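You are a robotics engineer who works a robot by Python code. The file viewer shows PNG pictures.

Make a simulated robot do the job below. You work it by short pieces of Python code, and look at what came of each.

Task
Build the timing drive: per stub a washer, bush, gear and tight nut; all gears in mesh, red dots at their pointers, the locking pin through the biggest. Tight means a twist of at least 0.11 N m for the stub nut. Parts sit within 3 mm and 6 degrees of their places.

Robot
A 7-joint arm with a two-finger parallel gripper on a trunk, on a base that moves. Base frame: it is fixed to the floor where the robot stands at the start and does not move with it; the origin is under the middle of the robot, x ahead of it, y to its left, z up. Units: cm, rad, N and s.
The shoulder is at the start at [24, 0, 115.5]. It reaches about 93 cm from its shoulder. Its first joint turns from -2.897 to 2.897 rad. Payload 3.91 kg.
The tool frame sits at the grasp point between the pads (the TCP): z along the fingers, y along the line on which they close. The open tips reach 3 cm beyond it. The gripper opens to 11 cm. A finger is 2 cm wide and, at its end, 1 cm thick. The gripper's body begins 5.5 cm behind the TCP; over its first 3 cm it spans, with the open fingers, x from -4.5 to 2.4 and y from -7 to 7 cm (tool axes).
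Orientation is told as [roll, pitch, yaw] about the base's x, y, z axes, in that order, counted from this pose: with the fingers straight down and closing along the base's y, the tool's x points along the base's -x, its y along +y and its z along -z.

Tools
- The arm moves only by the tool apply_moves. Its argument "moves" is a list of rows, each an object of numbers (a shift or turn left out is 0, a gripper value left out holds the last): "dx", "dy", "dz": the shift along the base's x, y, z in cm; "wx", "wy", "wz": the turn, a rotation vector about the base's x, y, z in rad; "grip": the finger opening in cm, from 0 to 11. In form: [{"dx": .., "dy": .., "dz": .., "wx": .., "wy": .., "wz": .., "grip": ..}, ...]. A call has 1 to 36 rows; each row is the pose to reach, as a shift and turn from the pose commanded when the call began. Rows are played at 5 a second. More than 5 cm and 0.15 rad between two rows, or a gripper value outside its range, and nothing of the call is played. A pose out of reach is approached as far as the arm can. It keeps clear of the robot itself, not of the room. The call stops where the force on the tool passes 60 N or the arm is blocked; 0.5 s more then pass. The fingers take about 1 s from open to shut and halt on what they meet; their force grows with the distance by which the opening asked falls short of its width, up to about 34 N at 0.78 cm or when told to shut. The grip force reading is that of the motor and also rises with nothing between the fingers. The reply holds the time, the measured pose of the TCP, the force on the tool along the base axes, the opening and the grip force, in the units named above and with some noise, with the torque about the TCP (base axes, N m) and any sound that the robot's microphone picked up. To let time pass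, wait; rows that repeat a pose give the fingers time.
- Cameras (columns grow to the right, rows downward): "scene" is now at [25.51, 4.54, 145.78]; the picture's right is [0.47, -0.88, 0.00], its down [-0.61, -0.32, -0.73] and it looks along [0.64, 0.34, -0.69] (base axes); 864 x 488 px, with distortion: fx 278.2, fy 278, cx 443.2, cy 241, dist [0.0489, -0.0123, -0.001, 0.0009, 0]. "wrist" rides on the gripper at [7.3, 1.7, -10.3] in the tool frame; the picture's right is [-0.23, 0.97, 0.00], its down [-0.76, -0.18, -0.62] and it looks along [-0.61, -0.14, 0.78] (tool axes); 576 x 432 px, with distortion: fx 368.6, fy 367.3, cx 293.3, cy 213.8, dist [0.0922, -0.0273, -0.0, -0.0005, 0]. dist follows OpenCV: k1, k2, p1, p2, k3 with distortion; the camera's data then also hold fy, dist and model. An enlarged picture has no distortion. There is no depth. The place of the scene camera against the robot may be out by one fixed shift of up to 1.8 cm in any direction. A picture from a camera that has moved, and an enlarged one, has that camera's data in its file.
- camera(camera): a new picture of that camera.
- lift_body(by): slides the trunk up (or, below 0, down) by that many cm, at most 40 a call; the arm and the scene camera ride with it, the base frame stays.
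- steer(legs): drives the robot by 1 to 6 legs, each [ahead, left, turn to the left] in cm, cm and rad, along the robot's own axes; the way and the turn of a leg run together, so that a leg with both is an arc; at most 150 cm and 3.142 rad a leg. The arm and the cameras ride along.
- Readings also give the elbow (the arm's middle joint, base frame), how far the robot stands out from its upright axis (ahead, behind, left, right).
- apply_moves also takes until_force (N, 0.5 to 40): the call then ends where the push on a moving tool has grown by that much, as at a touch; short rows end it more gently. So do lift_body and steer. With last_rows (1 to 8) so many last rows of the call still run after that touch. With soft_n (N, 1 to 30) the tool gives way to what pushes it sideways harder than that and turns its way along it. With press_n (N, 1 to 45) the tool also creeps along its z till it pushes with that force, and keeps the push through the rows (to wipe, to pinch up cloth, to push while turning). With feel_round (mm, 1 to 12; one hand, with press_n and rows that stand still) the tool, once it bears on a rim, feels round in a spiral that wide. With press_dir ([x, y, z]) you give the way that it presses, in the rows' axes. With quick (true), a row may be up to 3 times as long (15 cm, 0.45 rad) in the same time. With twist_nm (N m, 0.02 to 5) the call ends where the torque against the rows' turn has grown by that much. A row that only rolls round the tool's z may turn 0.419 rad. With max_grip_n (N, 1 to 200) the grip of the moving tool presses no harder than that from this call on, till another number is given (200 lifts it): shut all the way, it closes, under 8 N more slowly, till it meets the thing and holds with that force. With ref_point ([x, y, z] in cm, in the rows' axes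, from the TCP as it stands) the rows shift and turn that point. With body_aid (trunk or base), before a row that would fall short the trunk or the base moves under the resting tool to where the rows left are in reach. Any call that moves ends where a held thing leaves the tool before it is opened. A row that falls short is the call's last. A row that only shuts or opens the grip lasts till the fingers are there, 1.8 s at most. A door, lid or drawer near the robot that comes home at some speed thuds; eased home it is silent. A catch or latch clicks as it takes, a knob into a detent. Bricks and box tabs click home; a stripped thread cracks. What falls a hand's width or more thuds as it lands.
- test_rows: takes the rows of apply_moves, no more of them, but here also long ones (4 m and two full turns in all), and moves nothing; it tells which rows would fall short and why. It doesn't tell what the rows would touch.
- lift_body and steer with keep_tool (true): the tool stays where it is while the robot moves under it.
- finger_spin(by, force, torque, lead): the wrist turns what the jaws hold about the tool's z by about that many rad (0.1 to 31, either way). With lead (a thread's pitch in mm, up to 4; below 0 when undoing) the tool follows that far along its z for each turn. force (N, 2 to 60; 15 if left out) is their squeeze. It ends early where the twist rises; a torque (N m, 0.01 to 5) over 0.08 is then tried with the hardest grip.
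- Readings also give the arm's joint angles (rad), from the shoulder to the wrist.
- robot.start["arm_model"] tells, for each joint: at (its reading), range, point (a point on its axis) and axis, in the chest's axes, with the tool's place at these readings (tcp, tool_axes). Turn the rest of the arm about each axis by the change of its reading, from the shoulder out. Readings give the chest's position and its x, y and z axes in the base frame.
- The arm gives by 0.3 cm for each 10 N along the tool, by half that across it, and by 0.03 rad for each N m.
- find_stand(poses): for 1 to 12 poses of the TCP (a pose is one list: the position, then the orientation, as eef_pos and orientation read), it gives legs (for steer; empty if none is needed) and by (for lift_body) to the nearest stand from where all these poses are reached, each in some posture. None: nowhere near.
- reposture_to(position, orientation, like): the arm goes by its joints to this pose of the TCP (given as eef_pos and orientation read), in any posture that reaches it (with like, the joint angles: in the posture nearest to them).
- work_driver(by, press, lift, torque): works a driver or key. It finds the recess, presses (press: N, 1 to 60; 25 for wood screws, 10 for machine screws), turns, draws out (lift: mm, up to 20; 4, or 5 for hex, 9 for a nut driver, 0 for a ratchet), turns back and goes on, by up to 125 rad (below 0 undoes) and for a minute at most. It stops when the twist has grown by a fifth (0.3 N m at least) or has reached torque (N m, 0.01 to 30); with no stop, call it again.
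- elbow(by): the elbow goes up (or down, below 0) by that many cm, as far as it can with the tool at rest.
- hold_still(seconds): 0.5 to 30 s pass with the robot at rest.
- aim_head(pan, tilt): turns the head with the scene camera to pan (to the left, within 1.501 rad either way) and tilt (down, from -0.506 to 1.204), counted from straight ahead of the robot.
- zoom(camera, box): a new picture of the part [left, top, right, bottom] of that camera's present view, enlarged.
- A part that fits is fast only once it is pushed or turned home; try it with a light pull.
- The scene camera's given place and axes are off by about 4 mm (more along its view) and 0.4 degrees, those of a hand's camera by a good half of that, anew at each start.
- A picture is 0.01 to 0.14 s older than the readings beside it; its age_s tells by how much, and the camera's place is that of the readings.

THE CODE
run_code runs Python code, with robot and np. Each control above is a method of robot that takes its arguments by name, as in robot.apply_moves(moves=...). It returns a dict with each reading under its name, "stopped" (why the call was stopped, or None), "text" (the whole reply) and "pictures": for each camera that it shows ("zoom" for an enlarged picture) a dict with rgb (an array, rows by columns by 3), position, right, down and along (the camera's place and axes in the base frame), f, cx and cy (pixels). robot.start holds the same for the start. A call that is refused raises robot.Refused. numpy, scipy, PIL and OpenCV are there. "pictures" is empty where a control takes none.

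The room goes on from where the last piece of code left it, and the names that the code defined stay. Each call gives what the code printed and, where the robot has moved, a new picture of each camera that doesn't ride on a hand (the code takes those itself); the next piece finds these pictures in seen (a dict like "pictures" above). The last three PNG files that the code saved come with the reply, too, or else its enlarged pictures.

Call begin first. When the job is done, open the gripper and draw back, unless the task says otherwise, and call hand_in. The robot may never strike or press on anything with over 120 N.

Request:
begin()

```text
The code runs in /workdir/runs/start0.
time_s: 0.0
eef_pos: [38.92, 26.7, 116.49]
orientation: [0.001, 0.001, 0.0]
ft_force: [-0.6, 0.3, -0.7]
ft_torque: [0.0, 0.02, 0.02]
finger_gap: 11.02
gripper_force: 0.0
joint angles: [0.335, 2.138, -1.098, 2.25, 2.292, -1.531, 2.04]
elbow: [52.95, -7.13, 136.35]
trunk travel left (down, up): [-67.0, 1.3]
robot x, y, heading: [-0.16, -0.07, -0.0]
stands out: [60.8, 34.0, 34.0, 34.0]
chest position: [14.1, -0.02, 115.65]
chest axes: [[1.0, 0.0, 0.0], [0.0, 1.0, 0.0], [0.0, 0.0, 1.0]]
head pan, tilt: [0.49, 0.759]
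at 0 s; pictures: scene
```

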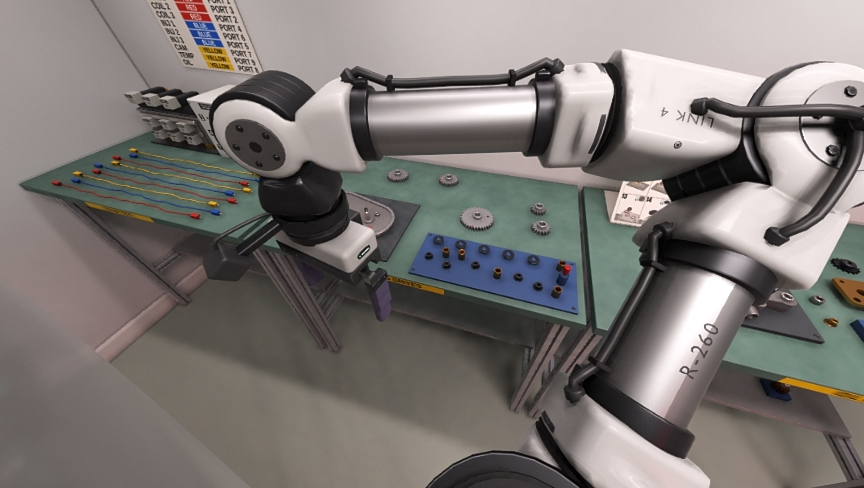

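```python
import json
print(robot.start.keys())
print(robot.start['arm_model'])
print({k:v for k,v in robot.start['pictures']['scene'].items() if k!='rgb'})
from PIL import Image
r=robot.zoom(camera='scene',box=[330,150,610,330])
Image.fromarray(r['pictures']['zoom']['rgb']).save('z1.png')
print({k:v for k,v in r['pictures']['zoom'].items() if k!='rgb'})
r=robot.camera(camera='wrist')
Image.fromarray(r['pictures']['wrist']['rgb']).save('w.png')
print({k:v for k,v in r['pictures']['wrist'].items() if k!='rgb'})
print(r['text'])
```

```text
dict_keys(['stopped', 'text', 'time_s', 'eef_pos', 'orientation', 'ft_force', 'ft_torque', 'finger_gap', 'gripper_force', 'joint angles', 'elbow', 'trunk travel left (down, up)', 'robot x, y, heading', 'stands out', 'chest position', 'chest axes', 'head pan, tilt', 'pictures', 'arm_model'])
{'at': [0.3358, 2.13855, -1.09851, 2.24955, 2.29092, -1.53153, 2.03959], 'range': [[-2.86234, 2.86234], [-1.15192, 2.16421], [-2.56563, 2.56563], [0.03491, 2.56563], [-2.86234, 2.86234], [-2.00713, 2.00713], [-3.00197, 3.00197]], 'point': [[10.0, 0.0, 10.0], [10.0, 0.0, 0.0], [18.6, -3.0, 5.81], [38.88, -6.75, 20.71], [36.0, 4.8, 22.59], [24.96, 26.62, 21.63], [24.97, 26.63, 14.63]], 'axis': [[0.0, 0.0, -1.0], [-0.3296, -0.9441, 0.0], [0.796, -0.2779, 0.5378], [-0.6021, -0.2716, 0.7508], [-0.4511, 0.8916, -0.0392], [0.8923, 0.4514, 0.0005], [0.0004, 0.0004, -1.0]], 'slides': [False, False, False, False, False, False, False], 'tcp': [24.97, 26.63, 1.13], 'tool_axes': [[-1.0, 0.0003, -0.0004], [0.0003, 1.0, 0.0004], [0.0004, 0.0004, -1.0]]}
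{'position': array([ 25.51,   4.54, 145.78]), 'right': array([ 0.4708, -0.8822,  0.    ]), 'down': array([-0.6075, -0.3242, -0.7251]), 'along': array([ 0.6397,  0.3414, -0.6887]), 'f': 278.2, 'cx': 443.2, 'cy': 241.0, 'fy': 278.0, 'dist': array([ 0.0489, -0.0123, -0.001 ,  0.0009,  0.    ]), 'model': 'radial', 'age_s': 0.054}
{'position': array([ 25.51,   4.54, 145.78]), 'right': array([ 0.4708, -0.8822,  0.    ]), 'down': array([-0.6075, -0.3242, -0.7251]), 'along': array([ 0.6397,  0.3414, -0.6887]), 'f': 755.2, 'cx': 361.9, 'cy': 245.5, 'age_s': 0.054}
{'position': array([ 31.57,  28.42, 127.02]), 'right': array([2.273e-01, 9.739e-01, 3.000e-04]), 'down': array([ 0.7623, -0.1781,  0.6223]), 'along': array([ 0.6061, -0.1413, -0.7828]), 'f': 368.6, 'cx': 293.3, 'cy': 213.8, 'fy': 367.3, 'dist': array([ 0.0922, -0.0273, -0.    , -0.0005,  0.    ]), 'model': 'radial', 'age_s': 0.05}
taken
at 0 s; pictures: z1.png, w.png
```

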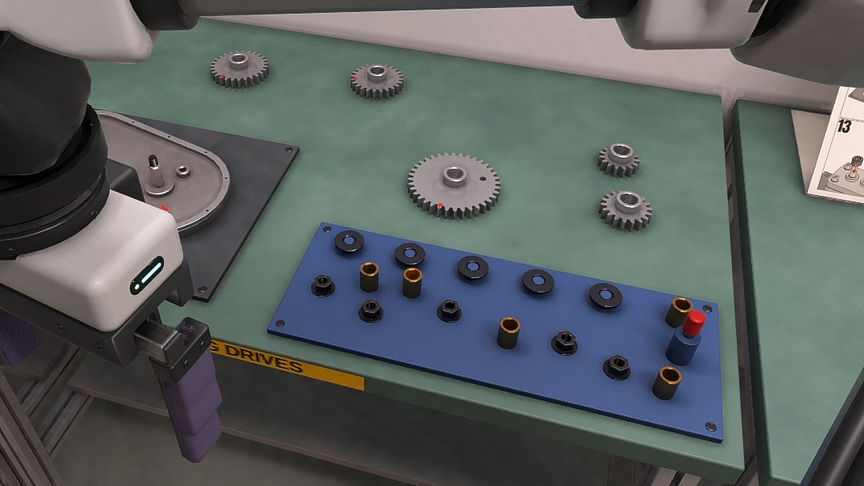

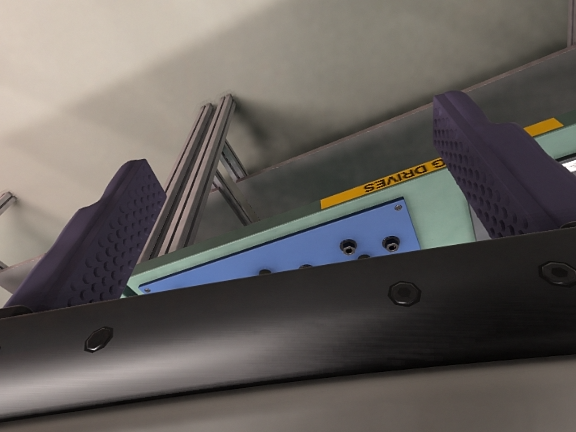

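```python
import cv2, time
from scipy.spatial.transform import Rotation as Rot
np.set_printoptions(precision=3,suppress=True,linewidth=150)
def ray(p,u,v):
    fy=p.get('fy',p['f'])
    if 'dist' in p and p['dist'] is not None:
        K=np.array([[p['f'],0,p['cx']],[0,fy,p['cy']],[0,0,1.]])
        x,y=cv2.undistortPointsIter(np.array([[[u,v]]],float),K,np.array(p['dist'],float),None,None,(3,50,1e-9))[0,0]
    else:
        x,y=(u-p['cx'])/p['f'],(v-p['cy'])/fy
    d=x*np.array(p['right'])+y*np.array(p['down'])+np.array(p['along'])
    return np.array(p['position'],float),d/np.linalg.norm(d)
def onz(p,u,v,z):
    o,d=ray(p,u,v); return o+d*(z-o[2])/d[2]
def tri(obs):
    A=np.zeros((3,3));b=np.zeros(3);R=[]
    for p,u,v in obs:
        o,d=ray(p,u,v);M=np.eye(3)-np.outer(d,d);A+=M;b+=M@o;R.append((o,M))
    x=np.linalg.solve(A,b)
    return x,[round(float(np.linalg.norm(M@(x-o))),3) for o,M in R]
def proj(p,X):
    X=np.atleast_2d(np.array(X,float))-np.array(p['position'])
    x=X@np.array(p['right'])/(X@np.array(p['along']));y=X@np.array(p['down'])/(X@np.array(p['along']))
    if 'dist' in p:
        k1,k2,p1,p2,k3=p['dist'];r2=x*x+y*y;c=1+k1*r2+k2*r2**2+k3*r2**3
        x,y=x*c+2*p1*x*y+p2*(r2+2*x*x),y*c+p1*(r2+2*y*y)+2*p2*x*y
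    return np.stack([x*p['f']+p['cx'],y*p.get('fy',p['f'])+p['cy']],-1)
def save(p,n): Image.fromarray(p['rgb'] if isinstance(p,dict) else p).save(n)
def cam(c='wrist',n=None):
    p=robot.camera(camera=c)['pictures'][c]
    if n: save(p,n)
    return p
def zoom(c,box,n=None):
    p=robot.zoom(camera=c,box=[float(b) for b in box])['pictures']['zoom']
    if n: save(p,n)
    return p
Z0=zoom('scene',[330,150,610,330]); W0=cam()
for a,b in [((322,285),(391,243)),((371,311),(348,246)),((280,324),(398,208)),((710,427),(147,290))]:
    print(tri([(Z0,*a),(W0,*b)]))
```

```text
(array([72.023, 34.192, 86.939]), [0.584, 0.584])
(array([71.17 , 27.888, 86.987]), [0.581, 0.581])
(array([65.774, 35.561, 86.501]), [0.439, 0.439])
(array([72.676, -5.168, 87.678]), [0.543, 0.543])
at 0 s; pictures: 004_zoom.png
```

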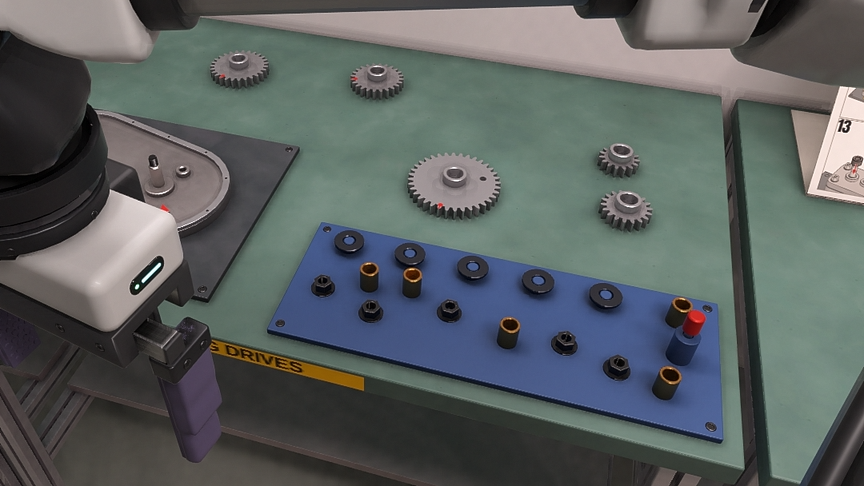

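```python
for n,uv in dict(big=(453,185),m1=(240,70),m2=(377,81),s1=(619,160),s2=(626,210),pin=(682,355),plateFR=(206,300),plateBR=(299,150),edge1=(364,378),edge2=(744,468),back=(722,97),back2=(200,18),stub=(157,185)).items():
    print(n,onz(Z0,*uv,86.3))
r=robot.aim_head(pan=0.9,tilt=0.7); print(r['text'])
```

```text
big [95.794 29.153 86.3  ]
m1 [106.107  68.473  86.3  ]
m2 [113.083  48.737  86.3  ]
s1 [110.695  12.165  86.3  ]
s2 [101.189   8.913  86.3  ]
pin [81.793 -1.42  86.3  ]
plateFR [65.537 44.683 86.3  ]
plateBR [92.991 49.959 86.3  ]
edge1 [64.469 25.102 86.3  ]
edge2 [71.582 -8.675 86.3  ]
back [132.643   2.851  86.3  ]
back2 [116.801  83.994  86.3  ]
stub [78.389 61.767 86.3  ]
time_s: 1.3
eef_pos: [38.92, 26.7, 116.49]
orientation: [0.001, 0.001, 0.0]
ft_force: [0.7, -0.2, 0.4]
ft_torque: [0.03, 0.04, 0.01]
finger_gap: 11.02
gripper_force: 0.2
joint angles: [0.335, 2.138, -1.098, 2.25, 2.292, -1.531, 2.04]
elbow: [52.95, -7.13, 136.35]
trunk travel left (down, up): [-67.0, 1.3]
robot x, y, heading: [-0.16, -0.07, -0.0]
stands out: [60.8, 34.0, 34.0, 34.0]
chest position: [14.1, -0.02, 115.65]
chest axes: [[1.0, 0.0, 0.0], [0.0, 1.0, 0.0], [0.0, 0.0, 1.0]]
head pan, tilt: [0.901, 0.702]
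at 1 s; pictures: scene
```

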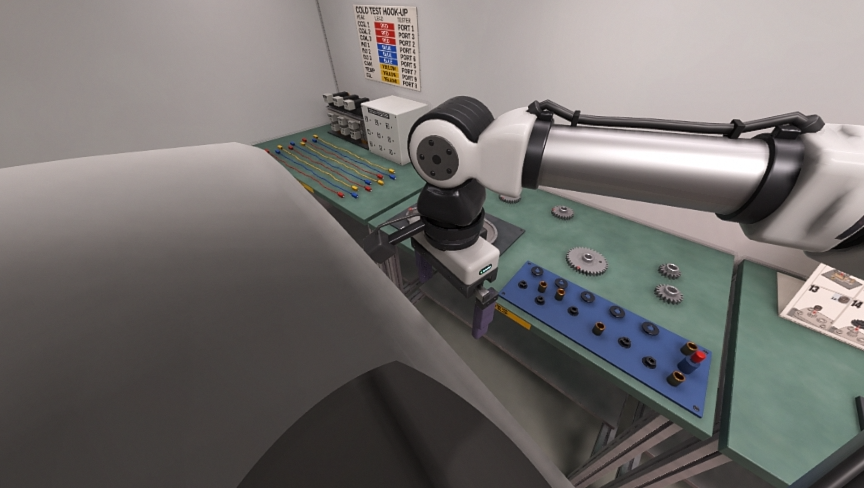

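```python
r=robot.aim_head(pan=0.0,tilt=0.8)
r=robot.steer(legs=[[0,28,0],[17,3,0.19]]); print(r['text'])
W=cam('wrist','w.png')
```

```text
time_s: 7.1
eef_pos: [49.39, 66.82, 116.67]
orientation: [-0.002, 0.001, 0.203]
ft_force: [-0.1, 0.6, -1.1]
ft_torque: [-0.03, -0.02, 0.02]
finger_gap: 11.02
gripper_force: 0.0
joint angles: [0.335, 2.138, -1.098, 2.25, 2.292, -1.531, 2.04]
elbow: [69.86, 36.94, 136.11]
trunk travel left (down, up): [-67.0, 1.3]
robot x, y, heading: [16.62, 32.97, 0.203]
stands out: [60.8, 34.0, 34.0, 34.0]
chest position: [30.35, 35.62, 115.53]
chest axes: [[0.9796, 0.2008, -0.0003], [-0.2008, 0.9796, -0.0001], [0.0003, 0.0002, 1.0]]
head pan, tilt: [0.002, 0.801]
at 7 s; pictures: scene, w.png
```

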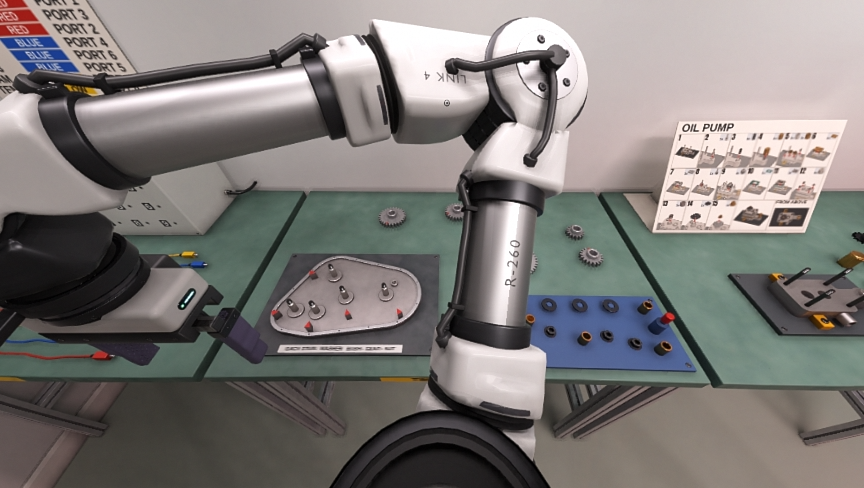

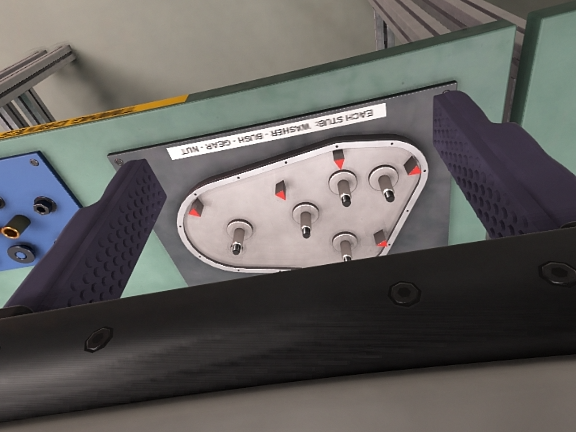

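```python
Z1=zoom('scene',[255,240,455,365],'z1.png')
Z2=zoom('wrist',[160,110,440,300],'z2.png')
Z3=zoom('scene',[520,210,720,380],'z3.png')
print(Z1['rgb'].shape,Z2['rgb'].shape)
```

```text
(486, 864, 3) (435, 576, 3)
at 7 s; pictures: z1.png, z2.png, z3.png
```

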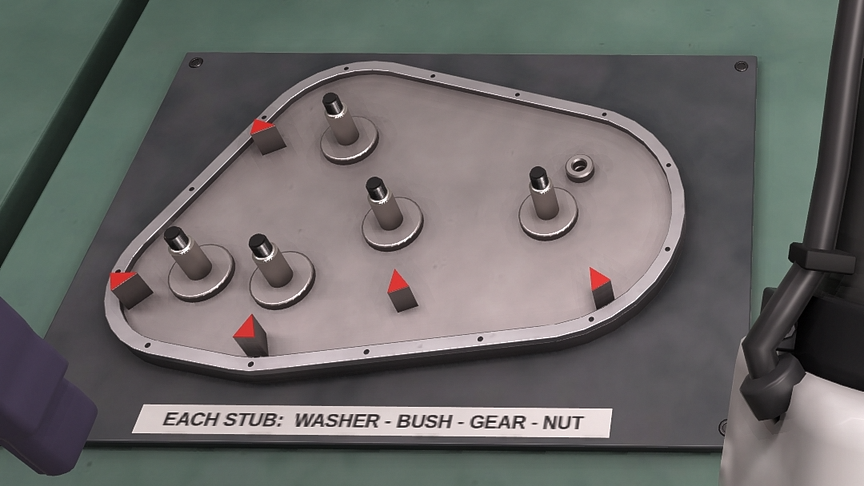

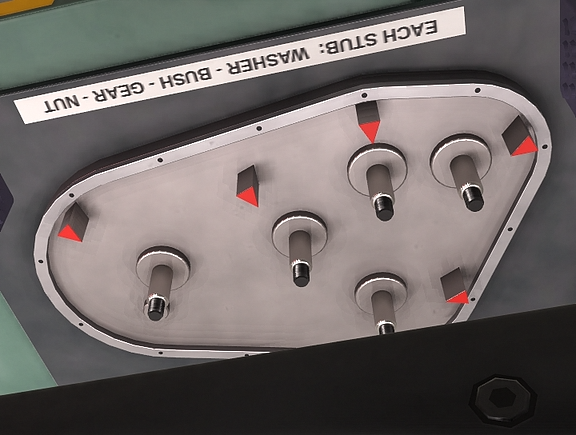

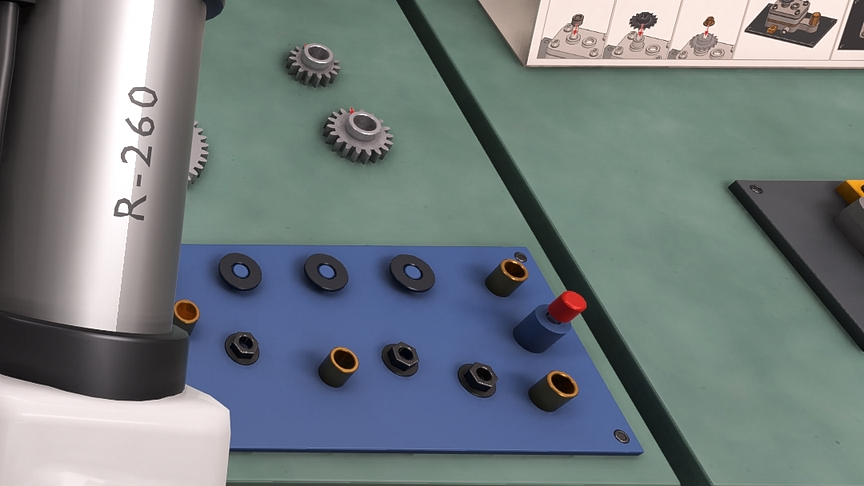

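```python
R0=np.diag([-1.,1,-1])
def Rof(o): return Rot.from_euler('xyz',o).as_matrix()@R0
def Rz(a): return Rot.from_rotvec([0,0,a]).as_matrix()
def Rt(yaw,pitch=0,roll=0): return Rof([roll,pitch,yaw])
class S: pass
st=S()
def upd(r):
    st.r=r; st.p=np.array(r['eef_pos'],float); st.R=Rof(r['orientation']); st.o=np.array(r['orientation']); return r
def read(s=0.5): return upd(robot.hold_still(seconds=s))
def brief(r=None):
    r=r or st.r
    print('t',r['time_s'],'p',r['eef_pos'],'o',r['orientation'],'F',r['ft_force'],'T',r['ft_torque'],'gap',r['finger_gap'],'gf',r['gripper_force'],'stop',r['stopped'])
def sync():
    st.cp=st.p.copy(); st.cR=st.R.copy()
def mkrows(p,R,step=4.0,astep=0.13,grip=None,n=None,hold=0):
    d=np.array(p,float)-st.cp; w=Rot.from_matrix(R@st.cR.T).as_rotvec()
    n=n or int(max(1,np.ceil(np.linalg.norm(d)/step),np.ceil(np.linalg.norm(w)/astep)))
    rows=[]
    for i in list(range(1,n+1))+[n]*hold:
        f=i/n; row=dict(dx=d[0]*f,dy=d[1]*f,dz=d[2]*f,wx=w[0]*f,wy=w[1]*f,wz=w[2]*f)
        if grip is not None: row['grip']=grip
        rows.append({k:float(v) for k,v in row.items()})
    return rows
def go(p=None,R=None,grip=None,step=4.0,astep=0.13,hold=0,n=None,**kw):
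    p=st.cp if p is None else np.array(p,float); R=st.cR if R is None else R
    rows=mkrows(p,R,step,astep,grip,n,hold)
    if len(rows)>36:
        mid=(st.cp+p)/2; Rm=Rot.from_rotvec(Rot.from_matrix(R@st.cR.T).as_rotvec()/2).as_matrix()@st.cR
        r=go(mid,Rm,grip,step,astep,0,None,**kw)
        if r['stopped']: return r
        return go(p,R,grip,step,astep,hold,None,**kw)
    r=upd(robot.apply_moves(moves=rows,**kw))
    if r['stopped'] or 'press_n' in kw or 'soft_n' in kw: sync()
    else:
        st.cp=p.copy(); st.cR=R.copy()
        if np.linalg.norm(st.p-p)>0.6: print('WARN off target',st.p-p, r['text']); sync()
    return r
r=read(); sync(); print({k:v for k,v in r.items() if k not in('text','pictures')})
TH=0.203
for n,a,b in [('A',(540,174),(155,311)),('B',(375,184),(302,279)),('D',(260,241),(385,212)),('E',(175,234),(474,203))]:
    print(n,tri([(Z1,*a),(Z2,*b)]))
print(onz(Z1,375,184,91),onz(Z1,332,99,91))
```

```text
{'stopped': None, 'time_s': 7.6, 'eef_pos': [49.4, 66.83, 116.69], 'orientation': [-0.002, 0.001, 0.203], 'ft_force': [0.2, -0.2, 0.3], 'mean force': [-0.13, 0.0, -0.12], 'ft_torque': [-0.01, 0.0, 0.01], 'finger_gap': 11.02, 'gripper_force': 0.1, 'joint angles': [0.335, 2.138, -1.098, 2.25, 2.292, -1.531, 2.04], 'elbow': [69.55, 36.81, 136.14], 'trunk travel left (down, up)': [-67.0, 1.3], 'robot x, y, heading': [16.66, 32.99, 0.203], 'stands out': [60.7, 34.0, 34.0, 34.0], 'chest position': [30.36, 35.62, 115.54], 'chest axes': [[0.9796, 0.2009, 0.0001], [-0.2009, 0.9796, 0.0], [-0.0001, 0.0, 1.0]], 'head pan, tilt': [0.002, 0.801]}
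A (array([75.882, 58.825, 92.39 ]), [0.462, 0.462])
B (array([73.441, 68.066, 92.273]), [0.382, 0.382])
D (array([68.754, 72.853, 91.931]), [0.395, 0.395])
E (array([68.302, 77.894, 91.806]), [0.36, 0.36])
[74.594 69.069 91.   ] [80.099 74.703 91.   ]
at 8 s; pictures: scene
```

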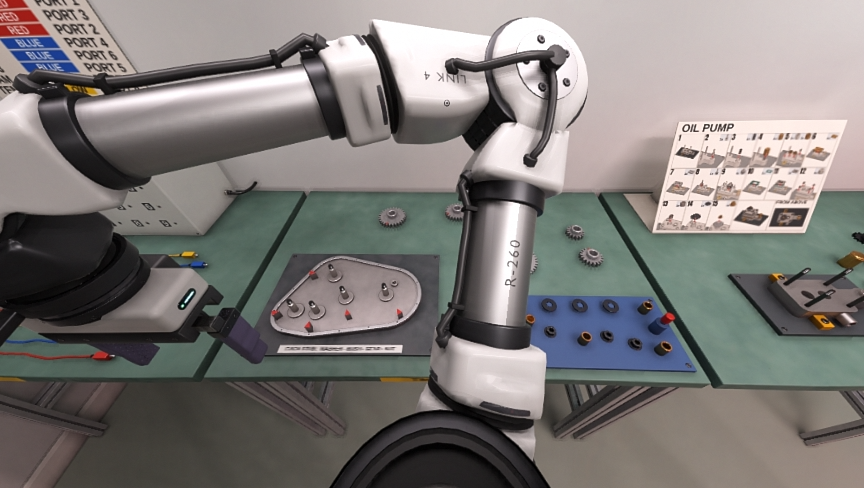

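```python
pts=dict(m1=(106,68.5,90),m2=(113,48.7,90),s1=(110.7,12,90),s2=(101,9,90),big=(96,29,90),pin=(82,-1.4,92),nut=(71,28,90),E=(68,78,92),C=(79,74,92),A=(76,59,92))
for k,v in pts.items():
    d=np.array(v)-st.cp
    r=robot.test_rows(moves=[dict(dx=d[0],dy=d[1],dz=d[2]+10),dict(dx=d[0],dy=d[1],dz=d[2])]); print(k,r['text'])
print(robot.find_stand(poses=[list(v)+[0,0,TH] for v in pts.values()])['text'])
```

```text
m1 would fall short: row 1, 2 (row 1: the arm is stretched; short by 0.7 cm and 0.0 rad; no clear posture reaches the last pose from here; it does with the base 10.0 cm ahead and 0.0 to the left; it does with the tool turned by [0.436, -0.297, 0.0] rad about the base axes; with body_aid the robot looks for a place from which the rows are in reach)
m2 would fall short: row 1, 2 (row 1: the arm is stretched; short by 1.9 cm and 0.0 rad; no clear posture reaches the last pose from here; it does with the base 10.0 cm ahead and 0.0 to the left; it does with the tool turned by [0.105, -0.506, 0.0] rad about the base axes; with body_aid the robot looks for a place from which the rows are in reach)
s1 would fall short: row 1, 2 (row 1: the arm is stretched; short by 2.9 cm and 0.0 rad; no clear posture reaches the last pose from here; it does with the base 10.0 cm ahead and 0.0 to the left; it does with the tool turned by [0.105, -0.506, 0.0] rad about the base axes; with body_aid the robot looks for a place from which the rows are in reach)
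s2 every row is in reach
big every row is in reach
pin would fall short: row 1 (row 1: joint 4 at its end (1 is at the shoulder); short by 55.6 cm and 0.0 rad; another posture of the arm reaches the last pose; with body_aid the robot looks for a place from which the rows are in reach)
nut would fall short: row 1, 2 (row 1: joint 4 at its end (1 is at the shoulder); short by 29.3 cm and 0.0 rad; another posture of the arm reaches the last pose; with body_aid the robot looks for a place from which the rows are in reach)
E every row is in reach
C every row is in reach
A every row is in reach
legs: [[22.5, 0.0, 0.0]]
by: -30.0
at 8 s; pictures: scene
```

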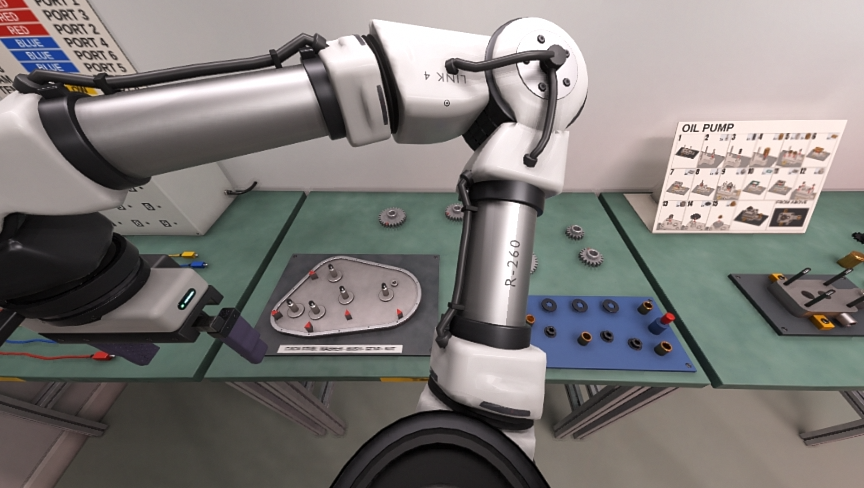

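```python
go([64,67,104],Rt(TH)); brief(); print(st.r['joint angles'],st.r['elbow'],st.r['chest position'])
W=cam('wrist','w.png')
```

```text
t 9.1 p [64.11, 67.04, 103.77] o [-0.002, 0.001, 0.203] F [-0.2, 0.4, 0.3] T [-0.05, 0.06, 0.01] gap 11.02 gf 0.1 stop None
[0.45, 1.78, -1.415, 2.199, 1.831, -1.571, 1.765] [75.0, 32.36, 123.66] [30.4, 35.75, 115.43]
at 9 s; pictures: scene, w.png
```

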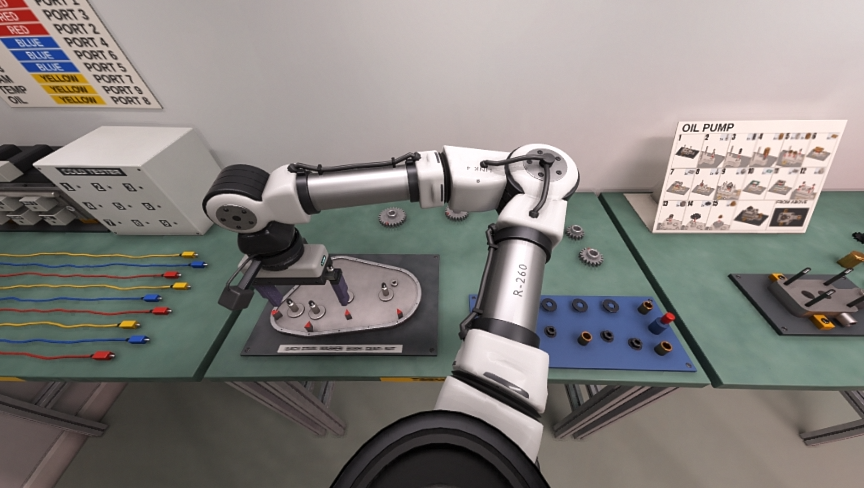

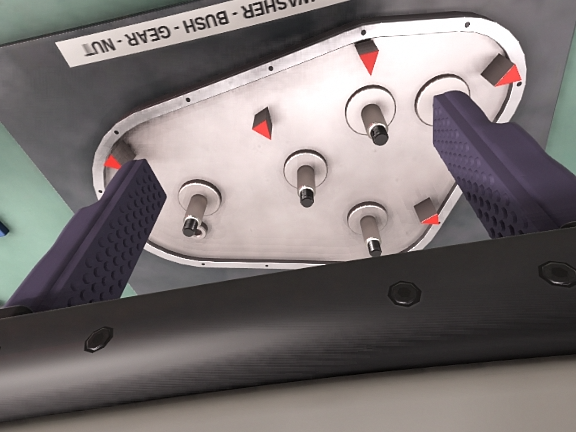

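```python
def settle(p,R=None,tol=0.02,it=3,**kw):
    p=np.array(p,float); R=st.cR if R is None else R
    for i in range(it):
        e=p-st.p; w=Rot.from_matrix(R@st.R.T).as_rotvec()
        if np.linalg.norm(e)<tol and np.linalg.norm(w)<0.002: break
        if np.linalg.norm(w)<0.002: w=w*0
        row=dict(dx=e[0],dy=e[1],dz=e[2],wx=w[0],wy=w[1],wz=w[2]); row={k:float(v) for k,v in row.items()}
        r=upd(robot.apply_moves(moves=[row,row,row],**kw))
        if r['stopped']: sync(); return r
    st.cp=p.copy(); st.cR=R.copy()
    return st.r
def gos(p,R=None,**kw):
    R=st.cR if R is None else R
    r=go(p,R,**kw)
    if r['stopped']: return r
    return settle(p,R)
def view(tiles=True):
    read(0.5)
    v=dict(full=cam(),p=st.p.copy(),R=st.R.copy())
    if tiles:
        v['z']=[zoom('wrist',b) for b in ([80,0,320,180],[260,0,500,180],[80,120,320,300],[260,120,500,300])]
    return v
PC=np.array([74.,68,88])
views=[]
for dy in [0,-0.8,0.8,1.6,2.4,3.14]:
    y=TH+dy
    off=Rz(y)@np.array([-8,0,0])
    go([PC[0]+off[0],PC[1]+off[1],108],Rt(y)); 
    v=view(); views.append(v); print(dy,st.p,st.r['joint angles'])
im=np.vstack([np.hstack([v['full']['rgb'] for v in views[:3]]),np.hstack([v['full']['rgb'] for v in views[3:]])])
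save(im,'m.png'); save(views[0]['z'][1],'z.png')
```

```text
0 [ 66.38  66.44 108.05] [0.483, 1.81, -1.328, 2.131, 1.902, -1.642, 1.689]
-0.8 [ 67.48  72.65 108.23] [0.326, 1.906, -1.442, 1.955, 1.925, -1.562, 2.45]
0.8 [ 69.74  61.43 107.83] [0.635, 1.721, -1.274, 2.166, 1.864, -1.723, 0.775]
1.6 [ 75.81  60.05 107.84] [0.677, 1.731, -1.319, 2.026, 1.829, -1.719, -0.215]
2.4 [ 81.07  63.76 108.09] [0.55, 1.735, -1.372, 1.799, 1.782, -1.728, -1.121]
3.14 [ 81.95  69.62 107.91] [0.382, 1.71, -1.372, 1.644, 1.731, -1.758, -1.852]
at 23 s; pictures: scene, m.png, z.png
```

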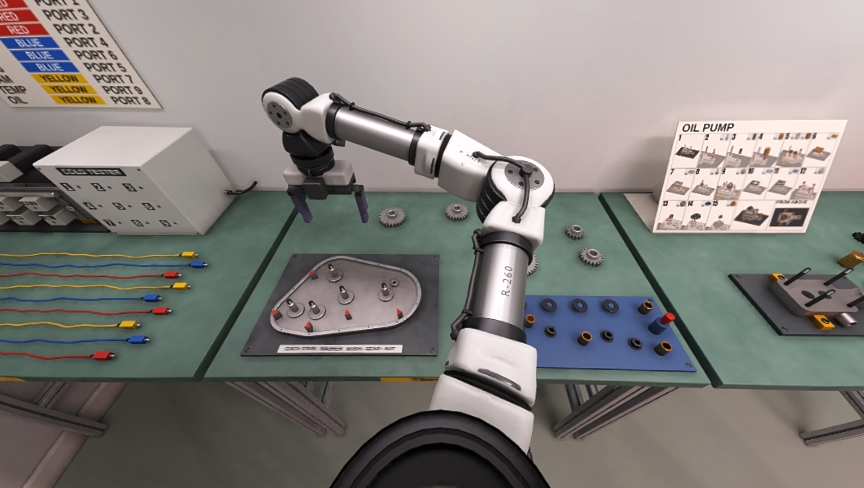

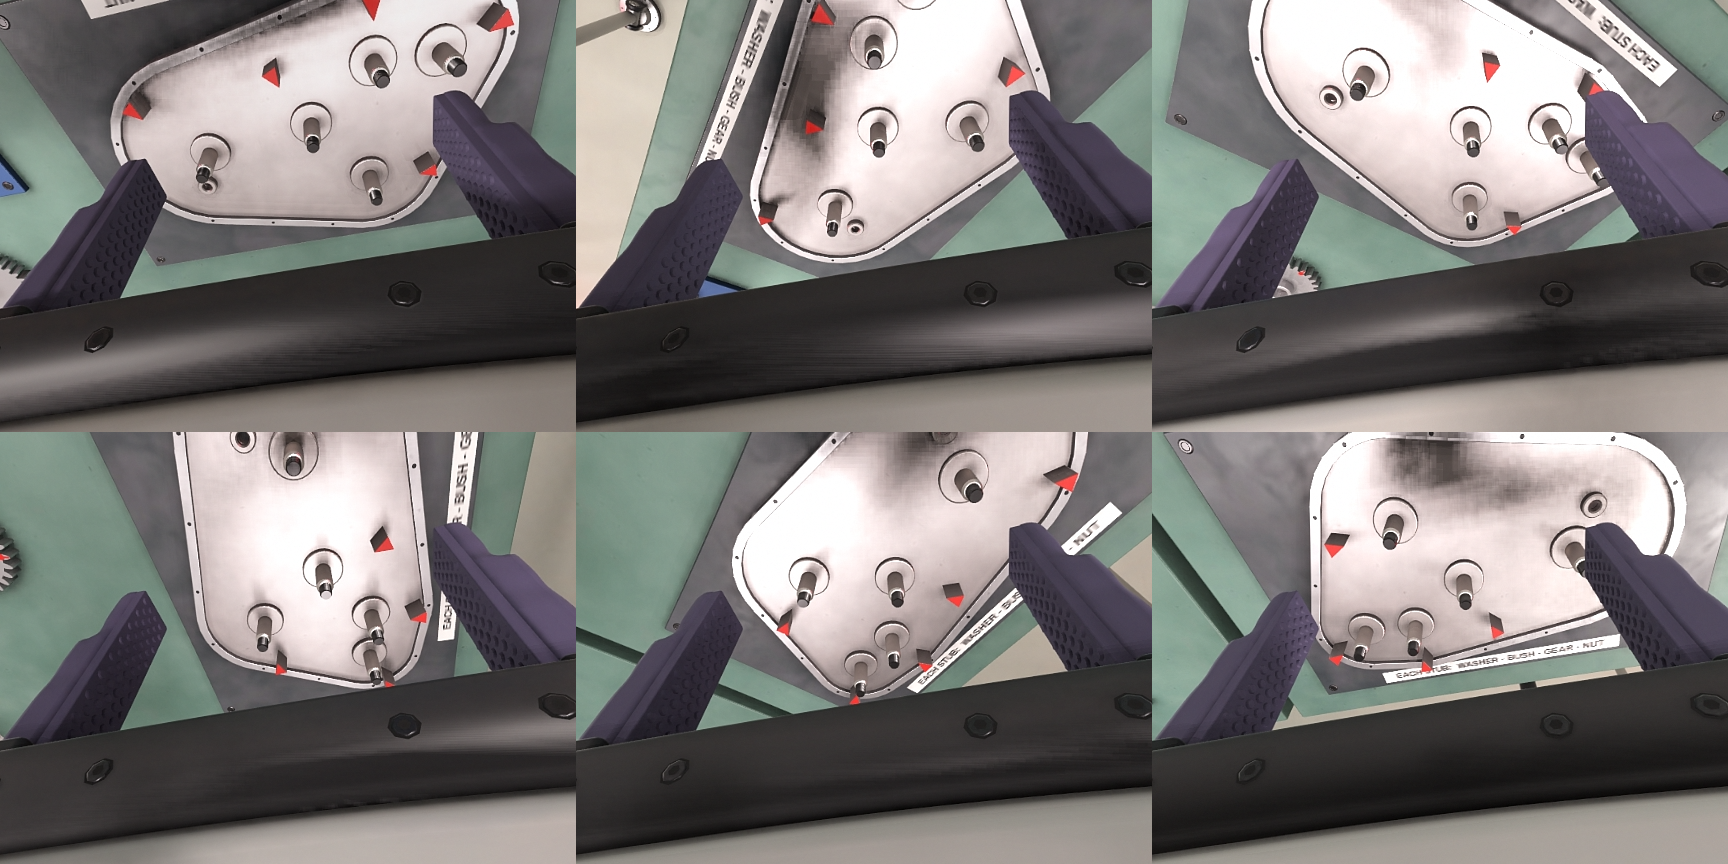

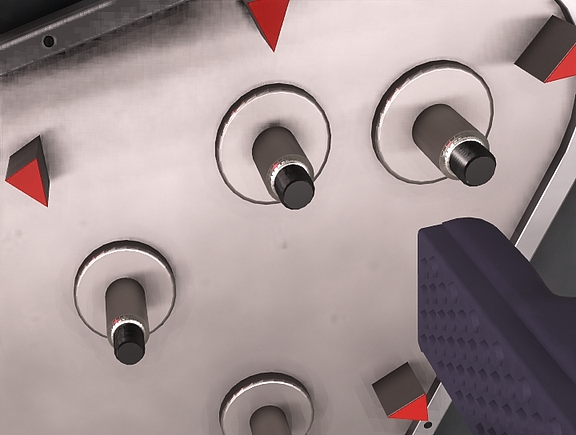

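```python
from scipy import ndimage as ndi
from scipy.optimize import least_squares
def redmask(rgb):
    a=rgb.astype(int); return (a[...,0]>120)&(a[...,0]-a[...,1]>70)&(a[...,0]-a[...,2]>70)&(a[...,1]<0.5*a[...,0])
def blobs(m,amin=1,amax=1e9):
    lab,n=ndi.label(m); out=[]
    for i,s in enumerate(ndi.find_objects(lab)):
        mm=lab[s]==i+1; a=mm.sum()
        if a<amin or a>amax: continue
        if s[0].start==0 or s[1].start==0 or s[0].stop==m.shape[0] or s[1].stop==m.shape[1]: continue
        yy,xx=np.nonzero(mm); out.append(dict(u=xx.mean()+s[1].start,v=yy.mean()+s[0].start,a=a,s=s,m=mm))
    return out
# pointer of B in views
obs=[(views[0]['full'],272,78),(views[1]['full'],815-576,128),(views[2]['full'],1491-1152,70),(views[3]['full'],382,544-432),(views[4]['full'],955-576,598-432),(views[5]['full'],1497-1152,630-432)]
print(tri(obs))
obs=[(views[0]['full'],313,145),(views[1]['full'],879-576,149),(views[2]['full'],1472-1152,149),(views[3]['full'],326,592-432),(views[4]['full'],896-576,600-432),(views[5]['full'],1466-1152,603-432)]
print(tri(obs))
def darkdots(p):
    g=cv2.cvtColor(p['rgb'],cv2.COLOR_RGB2GRAY).astype(float)
    bg=cv2.morphologyEx(g,cv2.MORPH_CLOSE,cv2.getStructuringElement(cv2.MORPH_ELLIPSE,(15,15)))
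    m=(g<0.6*bg)&(bg>120)
    out=[]
    for b in blobs(m,8,130):
        h,w=b['m'].shape
        if max(h,w)>15 or b['a']<0.55*h*w or max(h,w)>2.2*min(h,w): continue
        out.append((b['u'],b['v']))
    return out
import matplotlib; matplotlib.use('Agg'); import matplotlib.pyplot as plt
plt.figure(figsize=(9,9))
for i,v in enumerate(views):
    P=np.array([onz(z,*d,87.8) for z in v['z'] for d in darkdots(z)])
    plt.plot(P[:,0],P[:,1],'.',label=str(i))
plt.axis('equal');plt.grid();plt.legend();plt.savefig('p.png')
```

```text
(array([68.362, 64.997, 89.504]), [0.261, 0.104, 0.139, 0.258, 0.162, 0.14])
(array([72.962, 68.051, 91.712]), [0.238, 0.216, 0.261, 0.215, 0.274, 0.224])
Traceback (most recent call last):
  File "code10", line 29, in <module>
    import matplotlib; matplotlib.use('Agg'); import matplotlib.pyplot as plt
    ^^^^^^^^^^^^^^^^^
ModuleNotFoundError: No module named 'matplotlib'
at 23 s; pictures: none, as the robot has not moved
```

```python
det=[]
for i,v in enumerate(views):
    for z in v['z']:
        for d in darkdots(z): det.append((i,z,d,onz(z,*d,87.6)))
P=np.array([d[3] for d in det])
from scipy.cluster.hierarchy import fclusterdata
cl=fclusterdata(P[:,:2],0.7,criterion='distance')
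tracks=[]
for c in sorted(set(cl)):
    ds=[d for d,k in zip(det,cl) if k==c]; nv=len(set(d[0] for d in ds))
    if nv>=3:
        x,res=tri([(d[1],*d[2]) for d in ds]); print(c,nv,len(ds),x,max(res)); tracks.append((x,ds))
```

```text
1 6 8 [84.173 63.934 87.825] 0.274
2 5 6 [84.59  70.35  87.913] 0.227
4 5 7 [84.048 76.707 87.813] 0.271
5 3 4 [62.598 78.373 87.88 ] 0.133
16 3 3 [69.076 53.663 87.832] 0.248
20 4 5 [66.602 59.637 87.941] 0.278
23 5 5 [64.531 65.812 87.693] 0.372
28 3 4 [66.495 82.87  87.915] 0.151
29 4 6 [72.714 81.861 87.844] 0.26
30 6 8 [78.912 80.115 87.849] 0.296
35 4 6 [83.667 57.456 87.785] 0.272
at 23 s; pictures: none, as the robot has not moved
```

```python
def camR(p): return np.stack([p['right'],p['down'],p['along']],1)
CAL=np.zeros(6)
def fixp(p,c=None):
    c=CAL if c is None else c
    if 'raw' in p: p=p['raw']
    Rc=camR(p); U,_,Vt=np.linalg.svd(Rc); Rc=U@Vt
    q=dict(p); q['raw']=p; q['position']=np.array(p['position'])+Rc@c[:3]
    R2=Rc@Rot.from_rotvec(c[3:6]).as_matrix()
    q['right'],q['down'],q['along']=R2.T
    return q
def resid(x):
    c=x[:6]; X=x[6:].reshape(-1,3); out=[]
    for k,(x0,ds) in enumerate(tracks):
        for d in ds: out+=list(proj(fixp(d[1],c),X[k])[0]-np.array(d[2]))
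    return np.array(out+list(c[:3]*1.0)+list(c[3:]*50))
x0=np.concatenate([np.zeros(6)]+[t[0] for t in tracks])
sol=least_squares(resid,x0,loss='soft_l1')
print(sol.x[:6], np.sqrt(np.mean(resid(sol.x)**2)), np.abs(resid(sol.x)).max())
print(sol.x[6:].reshape(-1,3))
J=sol.jac; cov=np.linalg.inv(J.T@J)*np.mean(resid(sol.x)**2); print(np.sqrt(np.diag(cov))[:9]*10)
k=0;rr=resid(sol.x)[:-6].reshape(-1,2); ids=np.array([d[0] for t in tracks for d in t[1]])
for i in range(6): print(i,rr[ids==i].mean(0),rr[ids==i].std(0))
# camera pose in tool frame as given
for v in views:
    print(v['R'].T@(v['full']['position']-v['p']), (v['R'].T@camR(v['full'])).T.ravel())
print(views[0]['z'][0]['f'],views[0]['z'][0]['cx'],views[0]['z'][0]['cy'],views[0]['z'][0]['along'],views[0]['full']['along'])
```

```text
[ 0.214  0.12  -4.781 -0.004 -0.008  0.004] 1.2477114537925988 4.781264350917278
[[85.847 63.188 86.39 ]
 [86.349 70.746 86.464]
 [85.739 78.139 86.36 ]
 [60.543 80.088 86.523]
 [68.115 51.258 86.389]
 [65.261 58.275 86.467]
 [62.787 65.425 86.251]
 [65.129 85.383 86.525]
 [72.454 84.168 86.458]
 [79.751 82.245 86.419]
 [85.296 55.628 86.341]]
[ 4.717 11.409 32.537  0.028  0.153  0.191 12.261  6.166 23.717]
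0 [0.986 0.086] [0.567 0.58 ]
1 [-0.629  0.204] [1.07 1.21]
2 [-0.1    1.405] [0.592 0.724]
3 [ 0.334 -2.48 ] [0.598 1.002]
4 [-0.432  0.295] [0.409 0.553]
5 [-0.059  0.094] [0.736 0.5  ]
[  7.404   1.706 -10.226] [-0.228  0.974 -0.001 -0.761 -0.179 -0.623 -0.607 -0.141  0.782]
[  7.441   1.6   -10.281] [-0.229  0.973 -0.003 -0.761 -0.181 -0.622 -0.606 -0.141  0.783]
[  7.491   1.821 -10.295] [-0.229  0.973  0.    -0.761 -0.179 -0.624 -0.608 -0.143  0.781]
[  7.119   1.626 -10.387] [-0.229  0.974 -0.001 -0.762 -0.179 -0.623 -0.606 -0.142  0.782]
[  7.242   1.629 -10.185] [-0.228  0.974  0.    -0.761 -0.178 -0.624 -0.607 -0.142  0.782]
[  7.3     1.612 -10.363] [-0.227  0.974 -0.    -0.762 -0.178 -0.622 -0.606 -0.141  0.783]
906.5 510.2 514.9 [ 0.623 -0.017 -0.782] [ 0.623 -0.017 -0.782]
at 23 s; pictures: none, as the robot has not moved
```

```python
def probe(tag=''):
    r=read(0.5); c=cam()
    print(tag,r['time_s'],st.p,st.o,c['position'],st.R.T@(c['position']-st.p),r['chest position'],r['robot x, y, heading'])
    return c
cs=[probe() for i in range(4)]
read(10); cs.append(probe('10s'))
p0=st.cp.copy()
for d in ([0,0,1],[0,0,2],[0,0,3],[0,0,6],[0,0,0],[3,0,0],[0,0,0],[0,3,0],[0,0,0]):
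    go(p0+np.array(d)); cs.append(probe(str(d)))
print(p0)
print(robot.camera(camera='wrist').keys())
```

```text
23.7 [ 81.94  69.62 107.91] [ 0.    -0.004 -2.94 ] [ 89.46  69.5  118.23] [  7.302   1.623 -10.349] [30.35, 35.7, 115.4] [16.66, 32.99, 0.203]
 24.2 [ 81.94  69.62 107.91] [ 0.    -0.004 -2.94 ] [ 89.47  69.5  118.24] [  7.312   1.625 -10.359] [30.35, 35.7, 115.4] [16.66, 32.99, 0.203]
 24.8 [ 81.94  69.62 107.91] [ 0.    -0.004 -2.94 ] [ 89.47  69.5  118.24] [  7.312   1.625 -10.359] [30.35, 35.7, 115.4] [16.66, 32.99, 0.203]
 25.3 [ 81.94  69.62 107.91] [ 0.    -0.004 -2.94 ] [ 89.47  69.5  118.24] [  7.312   1.625 -10.359] [30.35, 35.7, 115.4] [16.66, 32.99, 0.203]
10s 35.8 [ 81.94  69.62 107.91] [ 0.    -0.004 -2.94 ] [ 89.47  69.5  118.24] [  7.312   1.625 -10.359] [30.35, 35.7, 115.4] [16.66, 32.99, 0.203]
[0, 0, 1] 36.9 [ 82.07  69.72 108.97] [ 0.    -0.004 -2.94 ] [ 89.53  69.49 119.26] [  7.222   1.719 -10.319] [30.35, 35.7, 115.4] [16.66, 32.99, 0.203]
[0, 0, 2] 38.0 [ 81.9   69.62 109.9 ] [ 0.    -0.004 -2.94 ] [ 89.22  69.4  120.16] [  7.087   1.681 -10.288] [30.28, 35.65, 115.31] [16.66, 32.99, 0.203]
[0, 0, 3] 39.0 [ 81.92  69.76 110.8 ] [ 0.    -0.004 -2.94 ] [ 89.47  69.48 121.2 ] [  7.299   1.786 -10.429] [30.28, 35.65, 115.31] [16.66, 32.99, 0.203]
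[0, 0, 6] 40.1 [ 81.79  69.35 113.74] [ 0.    -0.004 -2.94 ] [ 89.29  69.28 124.04] [  7.293   1.57  -10.329] [30.28, 35.65, 115.31] [16.66, 32.99, 0.203]
[0, 0, 0] 41.4 [ 82.06  69.34 107.9 ] [ 0.    -0.004 -2.94 ] [ 89.51  69.25 118.17] [  7.24    1.58  -10.299] [30.33, 35.78, 115.46] [16.66, 32.99, 0.203]
[3, 0, 0] 42.5 [ 85.    69.37 107.93] [ 0.    -0.004 -2.94 ] [ 92.42  69.2  118.25] [  7.194   1.652 -10.349] [30.33, 35.78, 115.46] [16.66, 32.99, 0.203]
[0, 0, 0] 43.6 [ 82.06  69.38 107.91] [-0.001 -0.003 -2.94 ] [ 89.58  69.22 118.15] [  7.305   1.652 -10.264] [30.35, 35.78, 115.44] [16.66, 32.99, 0.203]
[0, 3, 0] 44.7 [ 81.98  72.43 107.9 ] [ 0.    -0.003 -2.94 ] [ 89.54  72.24 118.11] [  7.338   1.7   -10.232] [30.34, 35.77, 115.44] [16.66, 32.99, 0.203]
[0, 0, 0] 45.8 [ 81.98  69.65 107.96] [-0.001 -0.003 -2.939] [ 89.51  69.45 118.25] [  7.305   1.701 -10.314] [30.3, 35.72, 115.31] [16.66, 32.99, 0.203]
[ 81.838  69.6   108.   ]
dict_keys(['stopped', 'text', 'taken', 'pictures'])
at 46 s; pictures: scene
```

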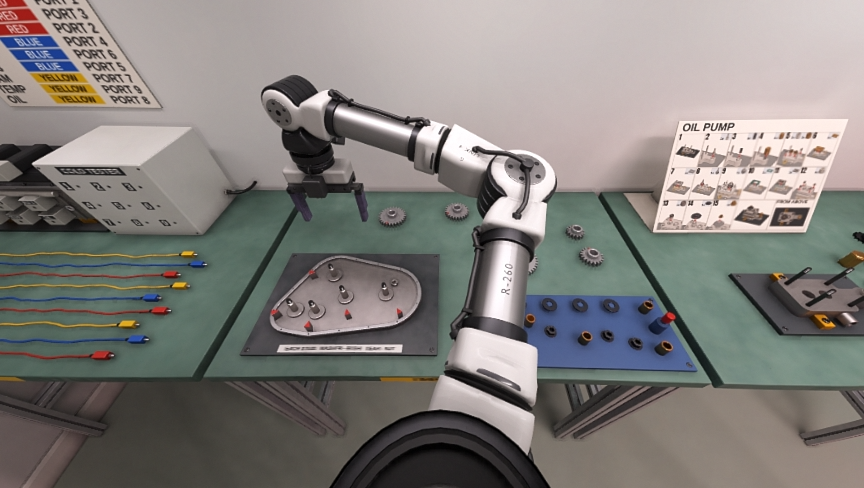

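```python
def view(tiles=True):
    read(0.5)
    v=dict(full=cam(),p=st.p.copy(),R=st.R.copy(),cp=st.cp.copy(),cR=st.cR.copy(),q=np.array(st.r['joint angles']))
    if tiles:
        v['z']=[zoom('wrist',b) for b in ([80,0,320,180],[260,0,500,180],[80,120,320,300],[260,120,500,300])]
    return v
for v,dy in zip(views,[0,-0.8,0.8,1.6,2.4,3.14]):
    y=TH+dy; off=Rz(y)@np.array([-8,0,0]); v['cp']=np.array([PC[0]+off[0],PC[1]+off[1],108]); v['cR']=Rt(y)
def lookpose(tgt,yaw,pitch,dist,roll=0):
    R=Rt(yaw,pitch,roll)
    dcam=np.array([-0.607,-0.141,0.782])-0.22*np.array([-0.761,-0.179,-0.623]); dcam/=np.linalg.norm(dcam)
    c=np.array(tgt)-R@dcam*dist
    return c-R@np.array([7.3,1.7,-10.3]),R
for dy,pi,ro,dist in [(3.14,0.35,0,30),(2.3,0.0,0.3,42),(1.57,0.4,0,32),(1.57,-0.25,0,34),(0.8,0,-0.3,40),(0,0.45,0,34),(0,0.2,0.3,30),(0,-0.2,0,32),(0,0,0,42),(0,0,0,34),(0,0,0,27)]:
    p,R=lookpose([74.5,68,87.8],TH+dy,pi,dist,ro)
    if p[2]<101: print('low',p); continue
    r=go(p,R); v=view(); views.append(v); print(dy,pi,p,st.p-p,r['stopped'],st.r['joint angles'])
```

```text
3.14 0.35 [ 74.305  66.656 105.335] [-0.045 -0.116  0.055] None [0.531, 1.773, -1.415, 2.175, 1.477, -1.611, -1.487]
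2.3 0.0 [ 86.539  66.211 114.708] [ 0.081 -0.021  0.062] None [0.258, 1.922, -1.543, 1.222, 1.977, -2.007, -1.283]
1.57 0.4 [ 72.804  68.923 107.278] [ 0.066  0.097 -0.118] None [0.215, 2.025, -1.672, 1.772, 1.976, -1.789, -0.077]
1.57 -0.25 [ 75.284  55.836 105.587] [-0.124 -0.066  0.083] None [0.953, 1.674, -1.337, 2.175, 1.871, -1.468, -0.323]
0.8 0 [ 60.982  64.911 111.592] [ 0.198  0.039 -0.032] None [0.361, 2.005, -1.283, 2.238, 1.955, -1.78, 1.117]
0 0.45 [ 76.341  70.089 109.182] [-0.011 -0.009 -0.242] None [0.316, 1.789, -1.494, 1.492, 2.21, -1.813, 1.265]
0 0.2 [ 73.053  63.931 104.849] [ 0.147  0.059 -0.049] None [0.712, 1.686, -1.412, 2.016, 2.005, -1.421, 1.342]
0 -0.2 [ 64.436  67.436 104.579] [ 0.394  0.304 -0.049] None [0.436, 1.904, -1.445, 2.271, 1.71, -1.503, 1.854]
0 0 [ 63.49   68.254 115.202] [-0.13   0.096 -0.452] None [0.415, 1.936, -1.218, 2.059, 2.054, -1.686, 1.74]
0 0 [ 67.014  68.169 108.021] [ 0.166  0.071 -0.011] None [0.44, 1.84, -1.367, 2.072, 1.902, -1.613, 1.669]
0 0 [ 70.098  68.094 101.737] [0.042 0.136 0.033] None [0.452, 1.756, -1.499, 2.053, 1.766, -1.546, 1.606]
at 68 s; pictures: scene, 189_zoom.png, 190_zoom.png, 191_zoom.png
```

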